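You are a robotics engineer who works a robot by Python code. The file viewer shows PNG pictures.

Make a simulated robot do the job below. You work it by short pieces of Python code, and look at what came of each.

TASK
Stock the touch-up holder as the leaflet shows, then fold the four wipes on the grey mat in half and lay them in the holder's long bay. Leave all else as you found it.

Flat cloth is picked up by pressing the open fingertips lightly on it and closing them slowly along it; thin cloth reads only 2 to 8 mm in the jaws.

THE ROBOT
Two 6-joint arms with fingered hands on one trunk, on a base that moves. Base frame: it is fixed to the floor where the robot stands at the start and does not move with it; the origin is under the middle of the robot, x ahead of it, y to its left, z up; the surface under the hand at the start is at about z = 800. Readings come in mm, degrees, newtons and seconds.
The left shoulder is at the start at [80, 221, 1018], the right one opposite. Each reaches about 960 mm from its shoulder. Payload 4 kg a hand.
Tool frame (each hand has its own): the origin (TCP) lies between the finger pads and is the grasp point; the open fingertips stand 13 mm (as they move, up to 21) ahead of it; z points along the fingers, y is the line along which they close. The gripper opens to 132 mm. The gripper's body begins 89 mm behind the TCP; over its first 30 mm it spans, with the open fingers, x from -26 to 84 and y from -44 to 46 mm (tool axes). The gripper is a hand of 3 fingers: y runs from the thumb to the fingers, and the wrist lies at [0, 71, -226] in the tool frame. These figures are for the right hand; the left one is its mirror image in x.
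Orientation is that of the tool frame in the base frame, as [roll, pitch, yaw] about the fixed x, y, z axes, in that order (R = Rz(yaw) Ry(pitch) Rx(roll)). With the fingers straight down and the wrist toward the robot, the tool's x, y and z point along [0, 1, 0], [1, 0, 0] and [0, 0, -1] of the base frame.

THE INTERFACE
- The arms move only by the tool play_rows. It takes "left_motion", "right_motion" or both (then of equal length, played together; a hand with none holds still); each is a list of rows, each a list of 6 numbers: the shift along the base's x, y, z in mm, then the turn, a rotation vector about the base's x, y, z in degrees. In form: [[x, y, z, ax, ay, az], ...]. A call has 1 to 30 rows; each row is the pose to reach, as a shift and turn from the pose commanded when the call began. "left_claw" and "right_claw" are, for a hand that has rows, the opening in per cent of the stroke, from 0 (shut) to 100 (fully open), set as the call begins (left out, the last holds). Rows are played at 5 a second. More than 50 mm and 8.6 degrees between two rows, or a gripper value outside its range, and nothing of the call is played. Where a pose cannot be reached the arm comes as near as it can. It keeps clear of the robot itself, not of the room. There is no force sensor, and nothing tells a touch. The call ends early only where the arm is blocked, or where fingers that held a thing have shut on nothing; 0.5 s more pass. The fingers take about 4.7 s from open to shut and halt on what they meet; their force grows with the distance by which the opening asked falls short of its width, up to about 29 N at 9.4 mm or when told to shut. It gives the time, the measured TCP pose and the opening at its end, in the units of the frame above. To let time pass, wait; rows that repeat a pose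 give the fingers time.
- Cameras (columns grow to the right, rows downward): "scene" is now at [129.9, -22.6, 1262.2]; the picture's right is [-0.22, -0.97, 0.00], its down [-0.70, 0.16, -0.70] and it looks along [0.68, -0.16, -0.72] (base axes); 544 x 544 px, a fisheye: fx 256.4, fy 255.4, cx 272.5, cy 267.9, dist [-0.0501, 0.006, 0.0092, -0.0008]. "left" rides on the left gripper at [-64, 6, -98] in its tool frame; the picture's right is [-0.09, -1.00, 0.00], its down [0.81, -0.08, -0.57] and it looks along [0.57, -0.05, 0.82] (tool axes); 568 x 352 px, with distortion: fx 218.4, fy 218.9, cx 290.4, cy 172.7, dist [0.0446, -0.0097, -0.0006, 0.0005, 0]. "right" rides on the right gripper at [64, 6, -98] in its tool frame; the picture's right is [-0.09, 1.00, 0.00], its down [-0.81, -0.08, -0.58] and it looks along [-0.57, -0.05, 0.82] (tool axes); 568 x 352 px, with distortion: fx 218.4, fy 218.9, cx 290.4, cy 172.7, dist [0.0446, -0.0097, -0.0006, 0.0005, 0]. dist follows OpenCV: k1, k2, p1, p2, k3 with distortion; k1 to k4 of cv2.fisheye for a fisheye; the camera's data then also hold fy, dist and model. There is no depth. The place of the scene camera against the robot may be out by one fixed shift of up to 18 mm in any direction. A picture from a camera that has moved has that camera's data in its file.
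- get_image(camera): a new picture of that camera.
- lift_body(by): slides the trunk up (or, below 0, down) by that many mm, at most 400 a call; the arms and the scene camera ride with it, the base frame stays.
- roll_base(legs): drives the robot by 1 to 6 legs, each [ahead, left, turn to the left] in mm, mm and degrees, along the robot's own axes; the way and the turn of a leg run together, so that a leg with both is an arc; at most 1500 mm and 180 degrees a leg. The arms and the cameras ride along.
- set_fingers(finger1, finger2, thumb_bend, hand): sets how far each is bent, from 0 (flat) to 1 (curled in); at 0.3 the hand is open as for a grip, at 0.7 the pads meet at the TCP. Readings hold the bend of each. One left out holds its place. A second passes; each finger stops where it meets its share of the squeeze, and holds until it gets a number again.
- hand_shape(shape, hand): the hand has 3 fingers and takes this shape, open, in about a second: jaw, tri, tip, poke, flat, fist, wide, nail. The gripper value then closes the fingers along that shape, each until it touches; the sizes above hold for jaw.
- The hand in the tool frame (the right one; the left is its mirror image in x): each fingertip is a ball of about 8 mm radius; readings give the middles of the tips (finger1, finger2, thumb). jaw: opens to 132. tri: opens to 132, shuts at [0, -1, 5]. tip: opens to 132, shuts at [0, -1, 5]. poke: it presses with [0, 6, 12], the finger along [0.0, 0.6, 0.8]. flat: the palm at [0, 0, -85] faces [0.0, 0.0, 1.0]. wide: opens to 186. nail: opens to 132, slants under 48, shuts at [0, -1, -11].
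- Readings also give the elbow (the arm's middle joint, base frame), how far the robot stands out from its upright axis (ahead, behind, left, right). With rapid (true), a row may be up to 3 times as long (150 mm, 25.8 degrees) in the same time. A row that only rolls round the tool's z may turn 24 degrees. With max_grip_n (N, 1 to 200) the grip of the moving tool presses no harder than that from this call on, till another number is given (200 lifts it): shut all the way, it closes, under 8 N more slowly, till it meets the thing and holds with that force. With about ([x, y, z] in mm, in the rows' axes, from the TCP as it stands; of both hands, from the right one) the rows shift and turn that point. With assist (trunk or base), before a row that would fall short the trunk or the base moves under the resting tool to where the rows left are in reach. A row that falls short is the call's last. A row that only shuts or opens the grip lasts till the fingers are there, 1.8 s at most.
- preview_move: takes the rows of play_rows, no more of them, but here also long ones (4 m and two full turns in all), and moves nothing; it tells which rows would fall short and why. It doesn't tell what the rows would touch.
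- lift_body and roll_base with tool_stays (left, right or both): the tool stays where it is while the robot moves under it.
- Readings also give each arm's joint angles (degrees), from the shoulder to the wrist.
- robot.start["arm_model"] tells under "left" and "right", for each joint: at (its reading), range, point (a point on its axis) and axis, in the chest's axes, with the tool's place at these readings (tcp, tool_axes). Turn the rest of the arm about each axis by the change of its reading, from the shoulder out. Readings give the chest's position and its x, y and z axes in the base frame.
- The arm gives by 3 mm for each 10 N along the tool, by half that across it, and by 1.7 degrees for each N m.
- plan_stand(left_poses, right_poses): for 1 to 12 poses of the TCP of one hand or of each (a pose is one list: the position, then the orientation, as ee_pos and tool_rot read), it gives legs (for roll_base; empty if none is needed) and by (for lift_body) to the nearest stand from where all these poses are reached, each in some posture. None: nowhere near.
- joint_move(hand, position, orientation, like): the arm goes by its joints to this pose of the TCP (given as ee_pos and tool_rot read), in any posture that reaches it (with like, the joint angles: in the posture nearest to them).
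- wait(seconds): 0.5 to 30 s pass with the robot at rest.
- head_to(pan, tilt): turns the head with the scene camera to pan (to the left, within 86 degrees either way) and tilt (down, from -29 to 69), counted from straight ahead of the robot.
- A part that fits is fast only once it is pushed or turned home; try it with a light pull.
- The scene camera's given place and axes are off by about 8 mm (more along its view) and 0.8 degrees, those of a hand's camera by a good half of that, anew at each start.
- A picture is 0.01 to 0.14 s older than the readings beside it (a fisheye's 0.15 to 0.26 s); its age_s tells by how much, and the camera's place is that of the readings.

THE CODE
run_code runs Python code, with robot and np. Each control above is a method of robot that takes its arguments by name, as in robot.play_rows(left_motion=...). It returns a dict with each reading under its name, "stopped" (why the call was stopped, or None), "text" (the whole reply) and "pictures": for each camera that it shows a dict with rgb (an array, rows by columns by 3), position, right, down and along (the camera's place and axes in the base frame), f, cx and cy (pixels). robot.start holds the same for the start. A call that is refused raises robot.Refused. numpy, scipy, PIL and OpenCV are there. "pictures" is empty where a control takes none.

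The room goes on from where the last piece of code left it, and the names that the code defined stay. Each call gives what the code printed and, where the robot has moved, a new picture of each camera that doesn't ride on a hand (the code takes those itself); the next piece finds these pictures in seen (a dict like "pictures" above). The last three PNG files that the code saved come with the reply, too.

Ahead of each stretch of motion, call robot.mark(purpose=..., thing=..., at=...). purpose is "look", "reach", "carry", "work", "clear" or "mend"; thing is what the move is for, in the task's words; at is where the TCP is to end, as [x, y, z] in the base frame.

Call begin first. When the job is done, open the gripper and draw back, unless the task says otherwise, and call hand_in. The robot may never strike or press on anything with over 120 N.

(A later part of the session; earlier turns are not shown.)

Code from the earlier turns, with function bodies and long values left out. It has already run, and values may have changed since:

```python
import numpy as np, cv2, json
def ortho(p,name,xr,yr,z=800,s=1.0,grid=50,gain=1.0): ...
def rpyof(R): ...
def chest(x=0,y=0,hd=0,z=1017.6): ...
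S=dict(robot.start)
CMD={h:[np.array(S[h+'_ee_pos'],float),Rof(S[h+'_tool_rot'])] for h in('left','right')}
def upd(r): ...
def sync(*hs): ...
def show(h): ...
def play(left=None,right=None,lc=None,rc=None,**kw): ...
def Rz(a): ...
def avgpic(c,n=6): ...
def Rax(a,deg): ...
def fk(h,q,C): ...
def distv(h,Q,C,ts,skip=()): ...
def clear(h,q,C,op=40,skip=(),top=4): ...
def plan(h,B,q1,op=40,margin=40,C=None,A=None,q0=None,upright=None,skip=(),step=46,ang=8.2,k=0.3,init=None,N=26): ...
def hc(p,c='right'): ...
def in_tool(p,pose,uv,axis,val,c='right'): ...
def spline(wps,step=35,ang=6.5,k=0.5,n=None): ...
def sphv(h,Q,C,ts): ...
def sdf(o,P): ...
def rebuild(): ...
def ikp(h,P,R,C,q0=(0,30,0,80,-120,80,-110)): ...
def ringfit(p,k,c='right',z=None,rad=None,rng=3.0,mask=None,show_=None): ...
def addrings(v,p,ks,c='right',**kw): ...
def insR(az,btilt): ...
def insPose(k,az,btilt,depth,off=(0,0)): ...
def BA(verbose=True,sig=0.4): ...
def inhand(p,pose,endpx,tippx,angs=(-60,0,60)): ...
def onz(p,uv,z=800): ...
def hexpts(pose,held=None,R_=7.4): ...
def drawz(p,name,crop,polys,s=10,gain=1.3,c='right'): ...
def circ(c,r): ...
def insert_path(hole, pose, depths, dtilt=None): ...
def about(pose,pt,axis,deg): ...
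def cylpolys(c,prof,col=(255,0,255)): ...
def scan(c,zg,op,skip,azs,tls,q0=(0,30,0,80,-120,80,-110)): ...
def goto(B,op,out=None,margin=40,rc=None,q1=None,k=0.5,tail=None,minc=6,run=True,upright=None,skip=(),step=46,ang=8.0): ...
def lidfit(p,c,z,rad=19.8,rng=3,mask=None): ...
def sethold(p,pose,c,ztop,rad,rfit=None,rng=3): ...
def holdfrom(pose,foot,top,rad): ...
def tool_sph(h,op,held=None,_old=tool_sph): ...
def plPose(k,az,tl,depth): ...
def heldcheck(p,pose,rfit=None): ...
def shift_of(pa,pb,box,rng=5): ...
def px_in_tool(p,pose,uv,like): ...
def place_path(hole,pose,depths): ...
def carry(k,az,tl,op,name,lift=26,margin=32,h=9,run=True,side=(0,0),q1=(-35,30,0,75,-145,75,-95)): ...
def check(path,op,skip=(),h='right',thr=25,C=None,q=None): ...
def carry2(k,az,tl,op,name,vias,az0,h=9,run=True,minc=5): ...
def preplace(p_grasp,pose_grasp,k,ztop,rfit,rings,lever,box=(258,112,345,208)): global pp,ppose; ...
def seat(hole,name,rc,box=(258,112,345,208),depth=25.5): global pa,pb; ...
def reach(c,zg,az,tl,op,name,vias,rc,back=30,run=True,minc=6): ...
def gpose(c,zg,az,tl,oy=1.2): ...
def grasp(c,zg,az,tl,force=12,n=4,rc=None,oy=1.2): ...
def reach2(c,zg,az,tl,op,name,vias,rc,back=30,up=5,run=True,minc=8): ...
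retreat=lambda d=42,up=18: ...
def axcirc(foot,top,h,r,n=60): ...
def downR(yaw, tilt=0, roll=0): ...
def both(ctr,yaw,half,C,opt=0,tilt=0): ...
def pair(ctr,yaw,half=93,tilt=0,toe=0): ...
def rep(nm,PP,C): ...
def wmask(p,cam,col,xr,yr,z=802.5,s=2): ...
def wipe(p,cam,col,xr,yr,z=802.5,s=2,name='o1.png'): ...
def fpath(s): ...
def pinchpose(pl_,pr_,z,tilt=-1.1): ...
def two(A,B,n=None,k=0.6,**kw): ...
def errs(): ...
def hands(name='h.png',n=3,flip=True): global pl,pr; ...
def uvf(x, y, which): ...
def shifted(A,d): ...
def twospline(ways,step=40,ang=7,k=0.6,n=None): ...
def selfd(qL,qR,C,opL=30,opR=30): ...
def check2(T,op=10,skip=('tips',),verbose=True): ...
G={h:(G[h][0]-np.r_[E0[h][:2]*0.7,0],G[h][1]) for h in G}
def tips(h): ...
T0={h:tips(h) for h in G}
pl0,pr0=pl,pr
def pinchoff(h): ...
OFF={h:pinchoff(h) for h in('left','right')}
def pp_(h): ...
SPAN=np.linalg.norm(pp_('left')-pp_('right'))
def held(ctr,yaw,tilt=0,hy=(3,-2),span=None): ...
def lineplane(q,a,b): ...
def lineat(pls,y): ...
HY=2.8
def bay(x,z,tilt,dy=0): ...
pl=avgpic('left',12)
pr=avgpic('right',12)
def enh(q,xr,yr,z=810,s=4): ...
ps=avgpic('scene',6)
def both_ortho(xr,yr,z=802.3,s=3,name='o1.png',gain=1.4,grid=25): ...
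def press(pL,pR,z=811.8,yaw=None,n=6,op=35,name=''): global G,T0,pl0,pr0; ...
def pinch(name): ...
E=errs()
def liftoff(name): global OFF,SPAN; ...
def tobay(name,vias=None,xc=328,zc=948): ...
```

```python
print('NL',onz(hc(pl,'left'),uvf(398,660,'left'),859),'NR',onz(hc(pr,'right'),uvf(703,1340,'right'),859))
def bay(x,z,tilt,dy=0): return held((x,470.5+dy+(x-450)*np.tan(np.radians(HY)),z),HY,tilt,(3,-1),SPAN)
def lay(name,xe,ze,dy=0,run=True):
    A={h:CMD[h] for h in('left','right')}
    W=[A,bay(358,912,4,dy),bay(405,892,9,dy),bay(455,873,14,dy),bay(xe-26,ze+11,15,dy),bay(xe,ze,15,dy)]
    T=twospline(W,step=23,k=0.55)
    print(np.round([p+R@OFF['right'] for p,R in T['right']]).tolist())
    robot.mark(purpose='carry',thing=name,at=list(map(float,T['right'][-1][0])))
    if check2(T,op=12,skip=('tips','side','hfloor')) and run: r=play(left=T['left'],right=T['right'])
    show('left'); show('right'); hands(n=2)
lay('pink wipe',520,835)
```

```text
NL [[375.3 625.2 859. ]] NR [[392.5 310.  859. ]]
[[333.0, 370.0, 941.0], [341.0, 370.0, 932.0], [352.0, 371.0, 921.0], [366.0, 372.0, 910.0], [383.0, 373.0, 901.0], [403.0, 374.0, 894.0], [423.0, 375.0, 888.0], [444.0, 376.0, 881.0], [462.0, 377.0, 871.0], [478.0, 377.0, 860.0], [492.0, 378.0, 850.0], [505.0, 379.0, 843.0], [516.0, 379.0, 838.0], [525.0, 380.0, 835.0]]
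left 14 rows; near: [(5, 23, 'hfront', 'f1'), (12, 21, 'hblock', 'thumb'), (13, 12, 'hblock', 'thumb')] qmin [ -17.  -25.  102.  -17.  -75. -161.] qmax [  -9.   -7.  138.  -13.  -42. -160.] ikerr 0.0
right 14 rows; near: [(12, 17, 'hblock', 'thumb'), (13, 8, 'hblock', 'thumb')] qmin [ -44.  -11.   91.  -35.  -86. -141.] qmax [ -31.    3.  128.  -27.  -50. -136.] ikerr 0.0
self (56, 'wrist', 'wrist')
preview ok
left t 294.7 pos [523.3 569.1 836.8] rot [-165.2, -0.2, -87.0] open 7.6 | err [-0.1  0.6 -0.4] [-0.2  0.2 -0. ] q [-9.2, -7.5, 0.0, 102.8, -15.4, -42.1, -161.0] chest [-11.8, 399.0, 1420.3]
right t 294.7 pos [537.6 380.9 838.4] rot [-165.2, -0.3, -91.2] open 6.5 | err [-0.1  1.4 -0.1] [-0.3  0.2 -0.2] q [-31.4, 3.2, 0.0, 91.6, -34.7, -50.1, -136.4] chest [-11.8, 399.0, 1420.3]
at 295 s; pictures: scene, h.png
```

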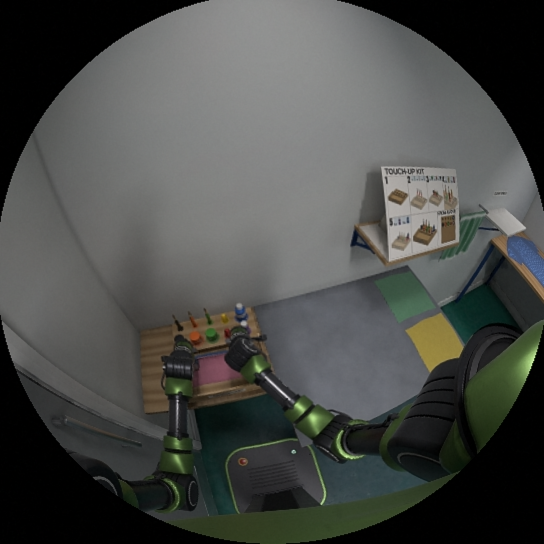

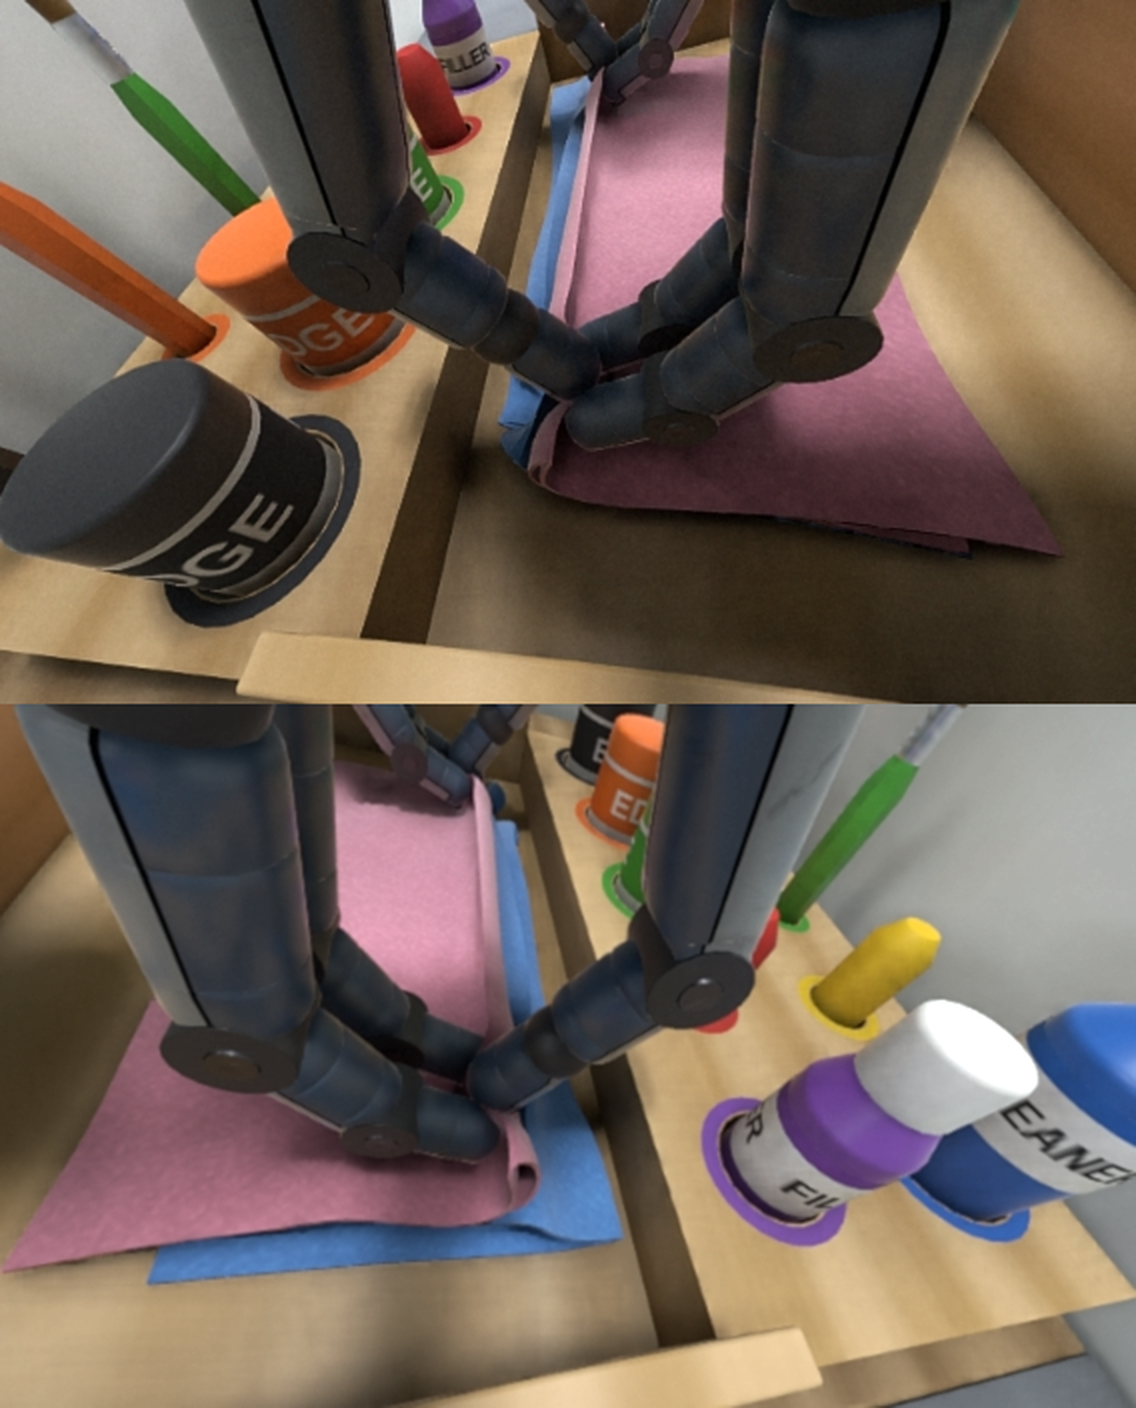

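```python
ql=hc(pl,'left'); qr=hc(pr,'right')
print('top L',onz(ql,uvf(1063,555,'left'),812),'bottom L',onz(ql,uvf(972,555,'left'),812),'top R',onz(qr,uvf(2,1272,'right'),812))
def release(name,op=14,back=(-10,0,66)):
    A={h:CMD[h] for h in('left','right')}
    robot.mark(purpose='clear',thing=name,at=list(map(float,A['right'][0]+back)))
    r=play(left=[A['left']],right=[A['right']],lc=op,rc=op); show('left'); show('right')
    B={h:(A[h][0]+back,Rax(np.array([0,1,0.]),8)@A[h][1]) for h in A}
    T=twospline([A,shifted(A,(3,0,22)),B],step=22,k=0.7)
    if check2(T,op=20,skip=('tips','side','hfloor')): r=play(left=T['left'],right=T['right'])
    hands(n=3)
release('pink wipe')
both_ortho((370,580),(310,630),z=814,s=4,grid=50)
```

```text
top L [[420.1 598.  812. ]] bottom L [[434.8 599.6 812. ]] top R [[431.1 347.  812. ]]
left t 296.2 pos [522.9 569.5 836.9] rot [-165.2, -0.1, -87.0] open 18.4 | err [-0.5  1.  -0.3] [-0.1  0.2 -0. ] q [-9.2, -7.5, 0.0, 102.8, -15.4, -42.1, -161.0] chest [-12.2, 399.0, 1420.3]
right t 296.2 pos [537.4 380.2 838.7] rot [-165.1, -0.3, -91.2] open 17.3 | err [-0.3  0.7  0.2] [-0.3  0.1 -0.2] q [-31.3, 3.2, 0.0, 91.7, -34.7, -50.0, -136.5] chest [-12.2, 399.0, 1420.3]
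left 5 rows; near: [(0, 10, 'hblock', 'thumb'), (1, 21, 'hblock', 'thumb')] qmin [  -9.   -7.  104.  -16.  -63. -167.] qmax [  -9.   -3.  112.  -10.  -43. -161.] ikerr 0.0
right 5 rows; near: [(0, 7, 'hblock', 'thumb'), (1, 20, 'hblock', 'thumb')] qmin [ -31.    3.   93.  -34.  -67. -149.] qmax [ -30.    7.  101.  -24.  -50. -138.] ikerr 0.0
self (51, 'wrist', 'wrist')
preview ok
at 298 s; pictures: scene, h.png, o1.png
```

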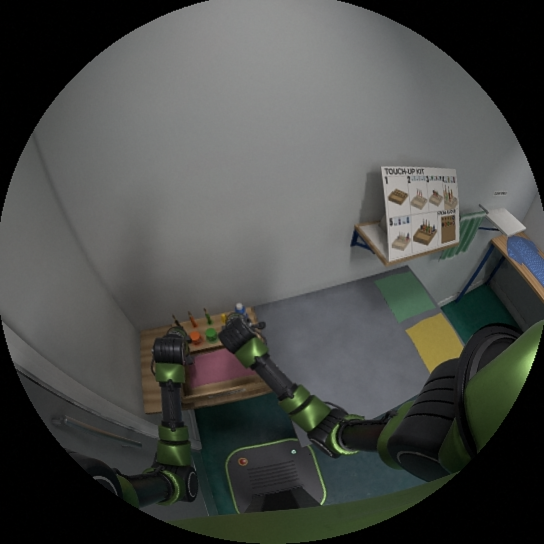

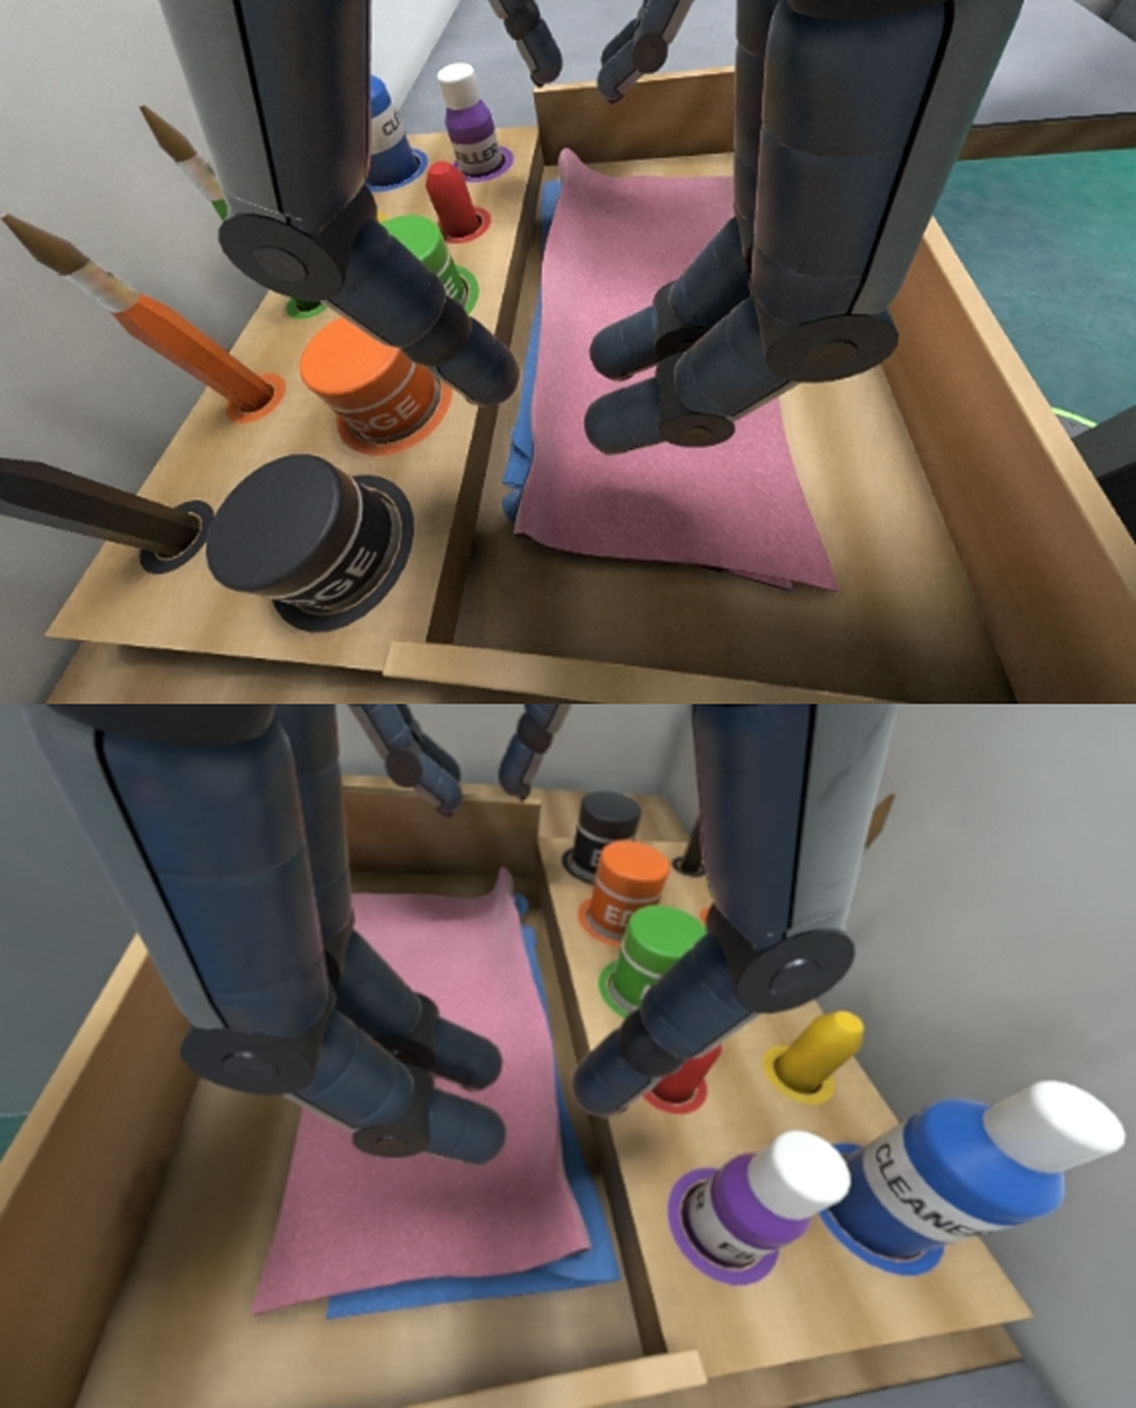

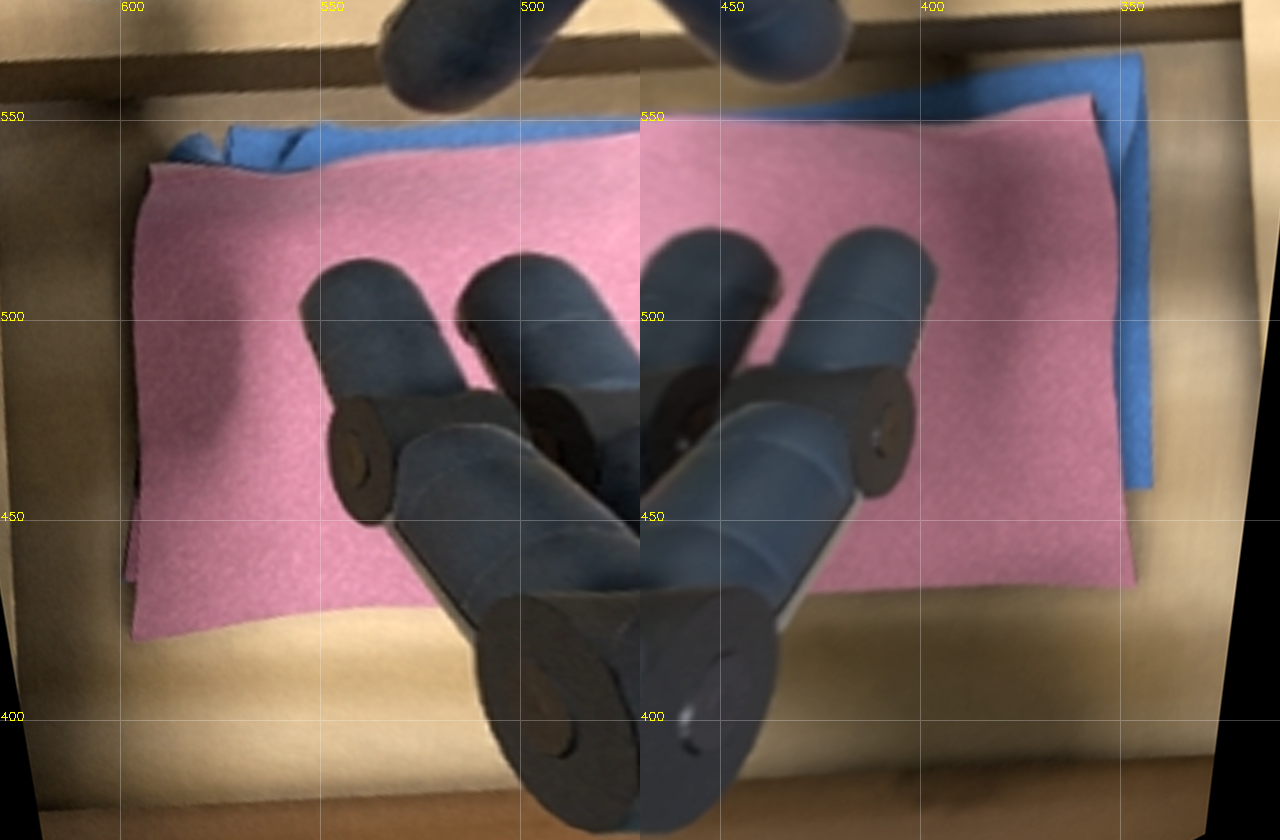

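```python
qs=hc(ps,'scene'); print(qs['position'])
print('leg foot',onz(qs,(425,315),0))
for z in(700,800,900): print(z,onz(qs,(457,250),z),onz(qs,(523,331),z))
ortho(qs,'o1.png',(-400,900),(-1700,-200),z=0,s=0.7,grid=100,gain=2.2)
Wy=wipe(ps,'scene','green',(460,770),(-560,-250),name=None)
```

```text
[ 109.7 -171.9 1671.1]
leg foot [[  787.5 -1696.6    -0. ]]
700 [[  864. -1712.   700.]] [[   88.9 -1773.4   700. ]]
800 [[  786.3 -1553.4   800. ]] [[   91.  -1608.5   800. ]]
900 [[  708.7 -1394.8   900. ]] [[   93.1 -1443.5   900. ]]
green corners {'FL': [726.0, -280.5], 'FR': [729.5, -523.0], 'NL': [481.5, -283.0], 'NR': [488.0, -523.5]} centroid [ 611.  -404.3] sqrt area 247.6
   y -294: x 482.5..731.0 mid 606.8 len 248.5
   y -311: x 485.5..733.0 mid 609.2 len 247.5
   y -354: x 488.5..733.5 mid 611.0 len 245.0
   y -404: x 487.0..739.0 mid 613.0 len 252.0
   y -454: x 490.0..735.0 mid 612.5 len 245.0
   y -497: x 486.0..732.5 mid 609.2 len 246.5
   y -514: x 485.0..734.0 mid 609.5 len 249.0
   at x 611: y -532.0..-280.0
at 298 s; pictures: o1.png
```

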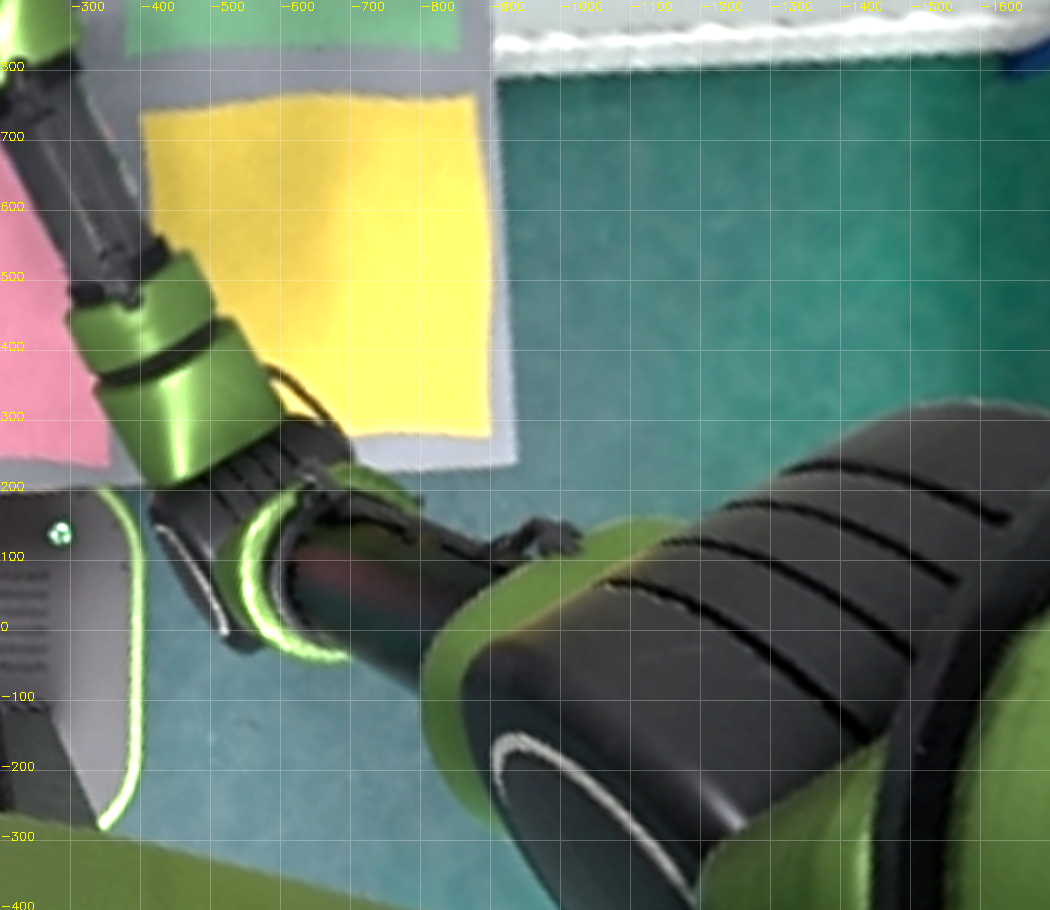

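```python
def rollto(x,y):
    bx,by,hd=S['robot x, y, heading']; v=Rz(-hd)@[x-bx,y-by,0]
    r=upd(robot.roll_base(legs=[[float(v[0]),float(v[1]),float(-hd)]])); sync(); print(S['robot x, y, heading'],S['chest position']); return not r['stopped']
C2=chest(-13,-400,0,1420)
for yb in (200,0,-100,-200,-300,-400): print(yb,[clear(h,np.array(S[h+'_joint angles']),chest(-13,yb,0,1420),20,(),1) for h in('left','right')])
robot.mark(purpose='reach',thing='yellow wipe',at=[318.,-503.,813.])
if rollto(-13,-400):
    A={h:CMD[h] for h in('left','right')}; c0=(A['left'][0]+A['right'][0])/2
    PP=pair((314,-410,862),2.6,half=93)
    T=twospline([A,pair(((c0[0]+314)/2-15,(c0[1]-410)/2-5,895),2.6,half=93,tilt=3),PP],step=42,k=0.7)
    if check2(T,op=45): r=play(left=T['left'],right=T['right'],lc=36,rc=36)
    show('left'); show('right'); hands(n=3); both_ortho((170,470),(-560,-260))
```

```text
200 [[(53, 'hright', 'f2')], [(88, 'mat', 'f2')]]
0 [[(87, 'mat', 'f2')], [(88, 'mat', 'f2')]]
-100 [[(87, 'mat', 'f2')], [(49, 'shelf', 'wrist2')]]
-200 [[(87, 'mat', 'f2')], [(54, 'shelf', 'wrist2')]]
-300 [[(63, 'shelf', 'hand')], [(58, 'shelf', 'hand')]]
-400 [[(66, 'shelf', 'hand')], [(61, 'shelf', 'hand')]]
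[-1.4, -392.0, 0.6] [2.7, -392.8, 1420.3]
left 9 rows; near: [] qmin [ -44.  -25.  114.  -29.  -72. -166.] qmax [ -10.   -5.  126.  -11.  -63. -132.] ikerr 0.0
right 9 rows; near: [] qmin [ -32.  -29.  103.  -23.  -70. -151.] qmax [ -30.    5.  128.  -21.  -64. -146.] ikerr 0.0
self (52, 'wrist', 'wrist')
preview ok
left t 304.6 pos [ 309.1 -317.5  862.5] rot [-179.7, 0.1, -87.5] open 46.8 | err [-0.7 -0.4  0.5] [ 0.1 -0.3 -0.1] q [-43.9, -25.0, 0.0, 125.3, -29.2, -72.1, -132.2] chest [0.4, -392.9, 1420.3]
right t 304.6 pos [ 317.9 -502.8  862.9] rot [-179.6, 0.2, -87.3] open 46.1 | err [-0.3  0.1  0.9] [ 0.2 -0.4  0.1] q [-32.3, -29.1, 0.0, 127.8, -21.2, -63.9, -146.3] chest [0.4, -392.9, 1420.3]
at 305 s; pictures: scene, h.png, o1.png
```

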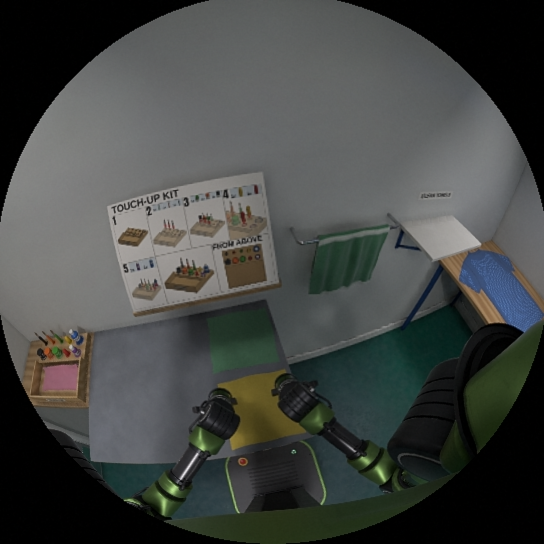

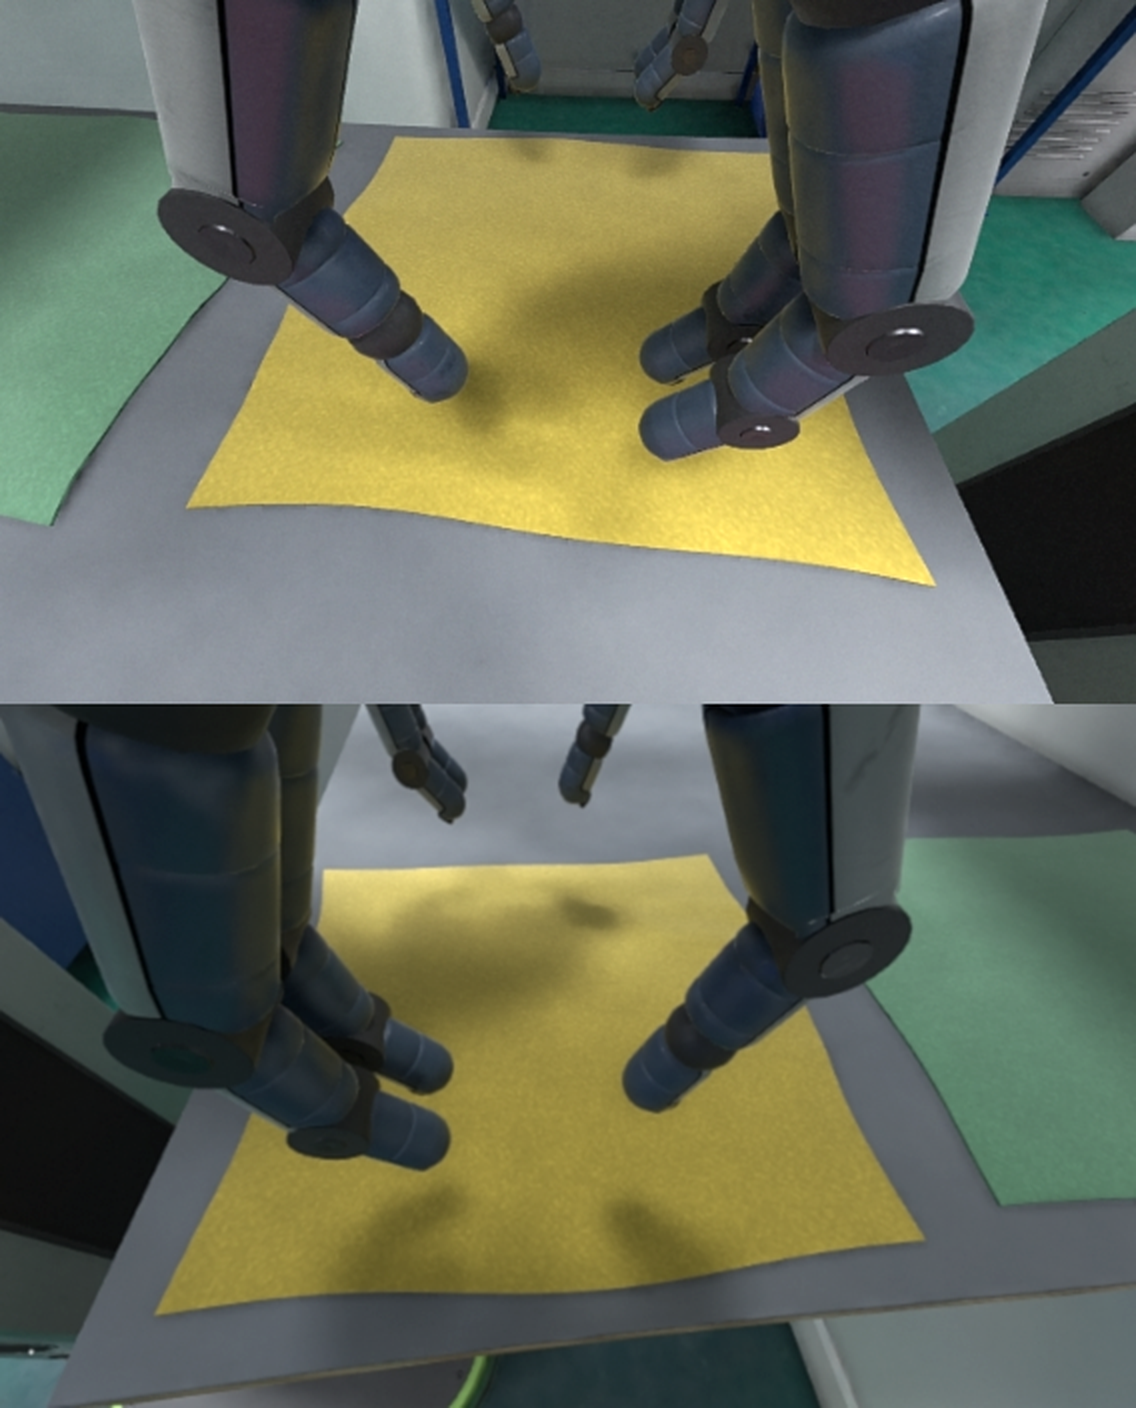

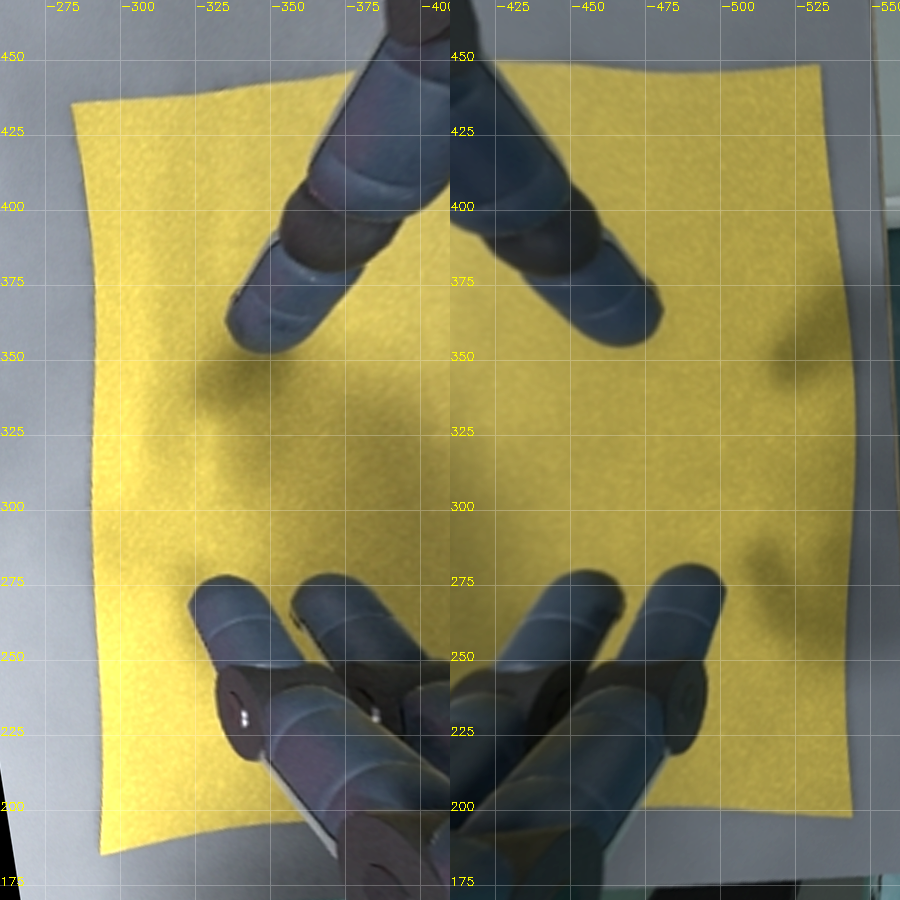

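```python
press((306.5,-322.5),(316,-510.5),name='yellow wipe',op=36)
E=errs()
if min(E['left'][2],E['right'][2])>2.0: pinch('yellow wipe')
both_ortho((170,470),(-560,-260))
```

```text
left 6 rows; near: [] qmin [ -45.  -25.  116.  -31.  -72. -132.] qmax [ -43.  -25.  124.  -29.  -66. -127.] ikerr 0.0
right 6 rows; near: [] qmin [ -32.  -29.  119.  -22.  -64. -146.] qmax [ -30.  -29.  127.  -21.  -56. -145.] ikerr 0.0
self (67, 'wrist', 'wrist')
preview ok
left t 306.4 pos [ 305.7 -322.   814.4] rot [-179.8, 0.2, -87.3] open 47.5 | err [-0.8  0.2  2.6] [ 0.2 -0.2 -0.2] q [-45.2, -24.7, 0.0, 117.0, -31.4, -66.1, -126.6] chest [-0.5, -392.7, 1420.6]
right t 306.4 pos [ 314.7 -510.3  814.9] rot [-179.9, 0.1, -87.2] open 47.2 | err [-1.   0.3  3.1] [ 0.1 -0.1 -0.1] q [-30.7, -29.7, 0.0, 120.1, -21.7, -55.9, -144.7] chest [-0.5, -392.7, 1420.6]
{'left': array([[ 274.5, -311.6,  809.1],
       [ 274.3, -335.6,  809.8],
       [ 339.1, -319.8,  811.6]]), 'right': array([[ 283.7, -523.7,  810.5],
       [ 282.2, -500. ,  810.2],
       [ 347.9, -509.3,  811.3]])}
left t 309.3 pos [ 305.3 -322.4  812.8] rot [-179.9, 0.1, -87.2] open 10.1 | err [-1.2 -0.2  1. ] [ 0.1 -0.1 -0.1] q [-45.3, -24.8, 0.0, 116.8, -31.4, -66.0, -126.2] chest [-0.0, -392.8, 1420.3]
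right t 309.3 pos [ 314.7 -510.5  813. ] rot [-179.9, 0.1, -87.3] open 10.8 | err [-1.   0.1  1.2] [ 0.1 -0.1 -0.2] q [-30.8, -29.7, 0.0, 119.8, -21.9, -55.6, -144.4] chest [-0.0, -392.8, 1420.3]
[[ 291.5 -311.2  809.5]
 [ 295.8 -335.   810.1]
 [ 305.  -323.   814.8]] [[ 296.  -523.4  810.3]
 [ 297.1 -499.1  810. ]
 [ 306.7 -510.1  815.7]] [[-11.9, 13.2, 3.3], [12.1, 10.1, 2.7], [0.6, 0.3, -2.0]] [[12.0, 19.3, 2.6], [-12.2, 17.0, 3.0], [-0.8, 8.0, -2.7]]
at 309 s; pictures: scene, h.png, o1.png
```

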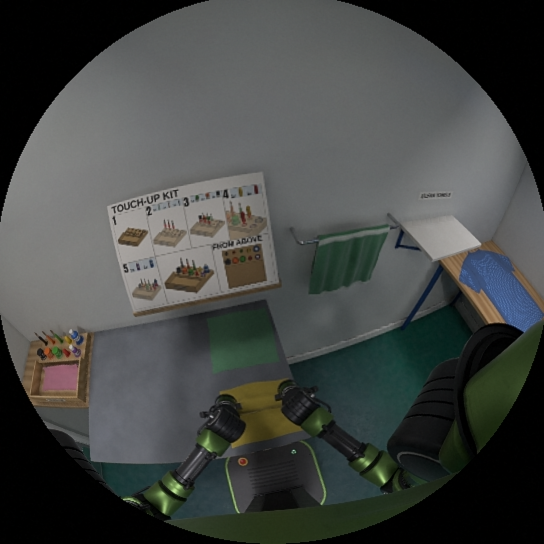

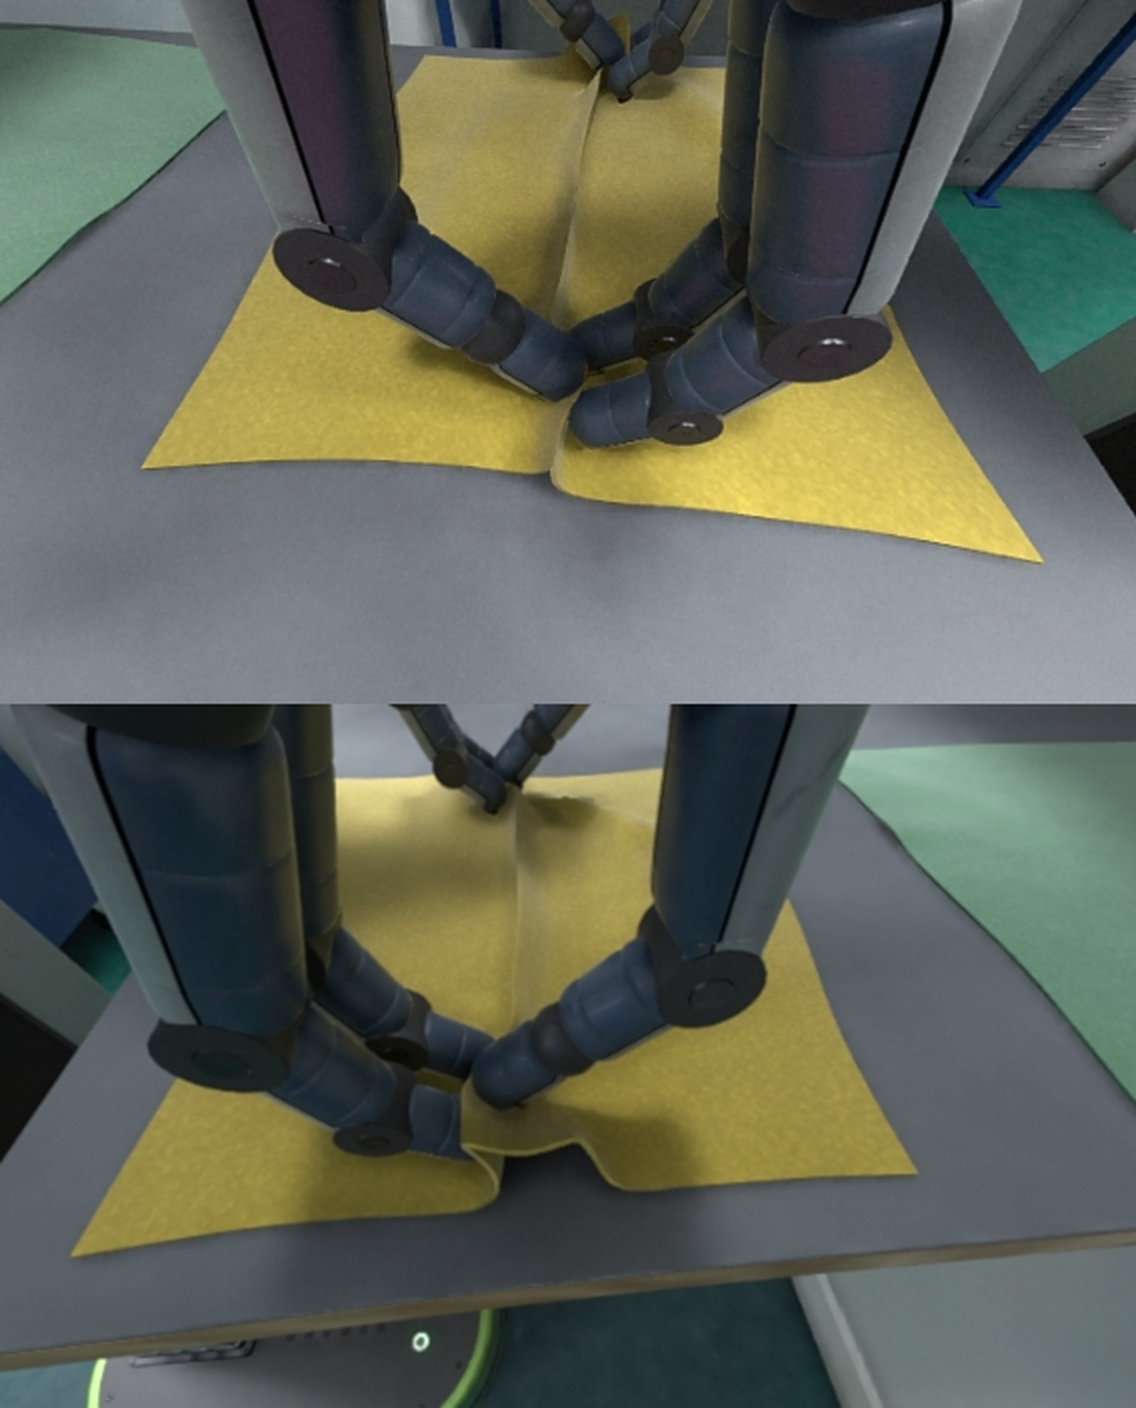

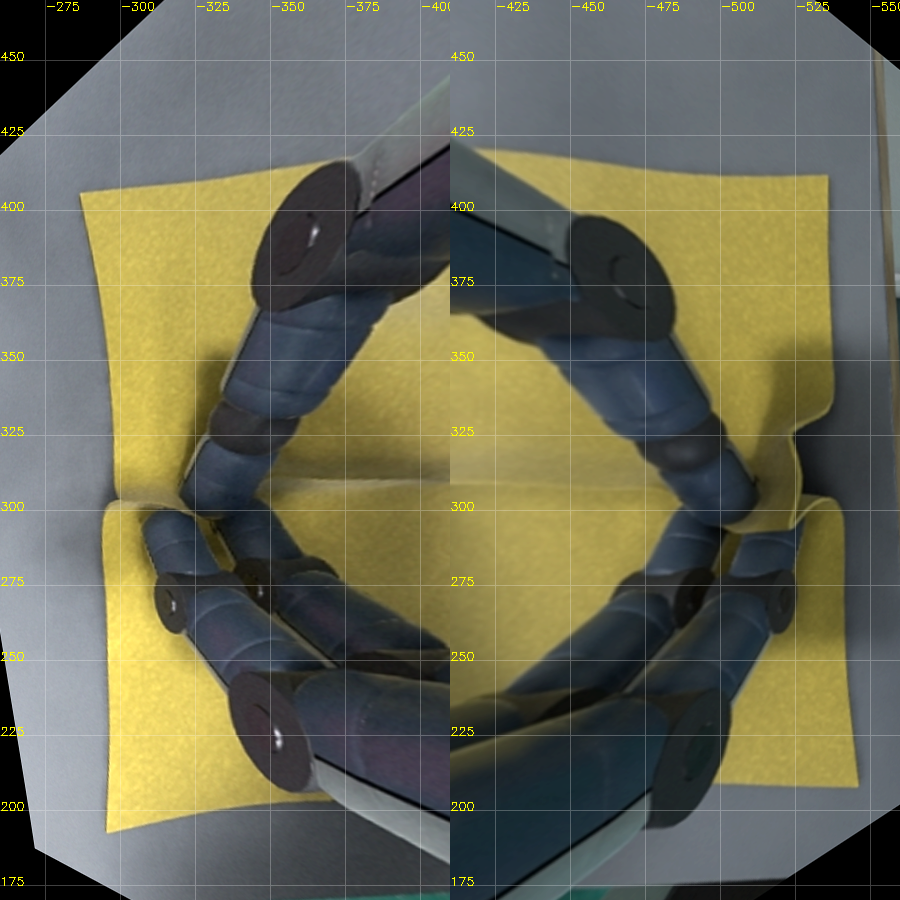

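```python
ok=liftoff('yellow wipe')
if ok and min(S['left_opening'],S['right_opening'])>3: print(tobay('yellow wipe'))
```

```text
left t 311.2 pos [ 305.8 -322.8  856.1] rot [-179.9, 0.1, -87.2] open 9.0 | err [-0.7 -0.6  0.1] [ 0.1 -0.1 -0.1] q [-45.3, -24.8, 0.0, 124.1, -29.9, -72.3, -130.2] chest [0.5, -392.8, 1420.3]
right t 311.2 pos [ 315.2 -510.5  856.4] rot [-179.8, 0.2, -87.3] open 7.6 | err [-0.5  0.1  0.4] [ 0.2 -0.2 -0.2] q [-30.7, -30.2, 0.0, 127.3, -20.4, -62.1, -147.4] chest [0.5, -392.8, 1420.3]
[[-11.9, 13.2, 3.3], [12.1, 10.1, 2.7], [0.5, 0.6, -0.4]] [[11.9, 19.1, 3.6], [-12.2, 17.0, 3.0], [0.9, 8.0, -2.1]]
{'left': array([0. , 6.1, 0. ]), 'right': array([ 0., 13.,  0.])} 188.7188892112139
[188.7 188.6 188.5 188.3 188.3 188.4 188.6 188.7 188.7]
left 9 rows; near: [] qmin [ -45.  -25.  125.  -29.  -79. -159.] qmax [ -20.  -24.  140.  -15.  -73. -131.] ikerr 0.0
right 9 rows; near: [] qmin [ -42.  -30.  128.  -26.  -87. -150.] qmax [ -31.  -12.  135.  -20.  -64. -143.] ikerr 0.0
self (58, 'wrist', 'wrist')
preview ok
left t 313.5 pos [ 339.8 -234.4  948.3] rot [-180.0, 0.0, -86.7] open 9.0 | err [-0.3  0.   0.3] [ 0.  -0.  -0.3] q [-20.1, -24.9, 0.0, 139.9, -14.7, -77.6, -158.9] chest [1.0, -392.4, 1420.3]
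right t 313.5 pos [ 357.5 -422.1  948.5] rot [180.0, 0.1, -90.5] open 7.6 | err [-0.7  1.2  0.5] [ 0.1 -0.  -0.1] q [-42.5, -11.9, 0.0, 130.2, -26.3, -87.3, -142.5] chest [1.0, -392.4, 1420.3]
left t 318.1 pos [336.3 552.6 947.9] rot [-180.0, -0.1, -87.6] open 9.0 | err [0. 0. 0.] [0. 0. 0.] q [-20.3, -24.9, 0.0, 139.9, -14.9, -77.6, -158.8] chest [-4.6, 401.2, 1420.3]
right t 318.1 pos [351.9 364.5 948.4] rot [180.0, 0.0, -91.3] open 7.6 | err [0. 0. 0.] [0. 0. 0.] q [-42.3, -11.9, 0.0, 130.2, -26.2, -87.1, -142.7] chest [-4.6, 401.2, 1420.3]
[-3.7, 397.6, -0.1] [330.2 552.3 947.9] [338.9 364.8 948.4]
True
at 319 s; pictures: scene, h0.png, h.png
```

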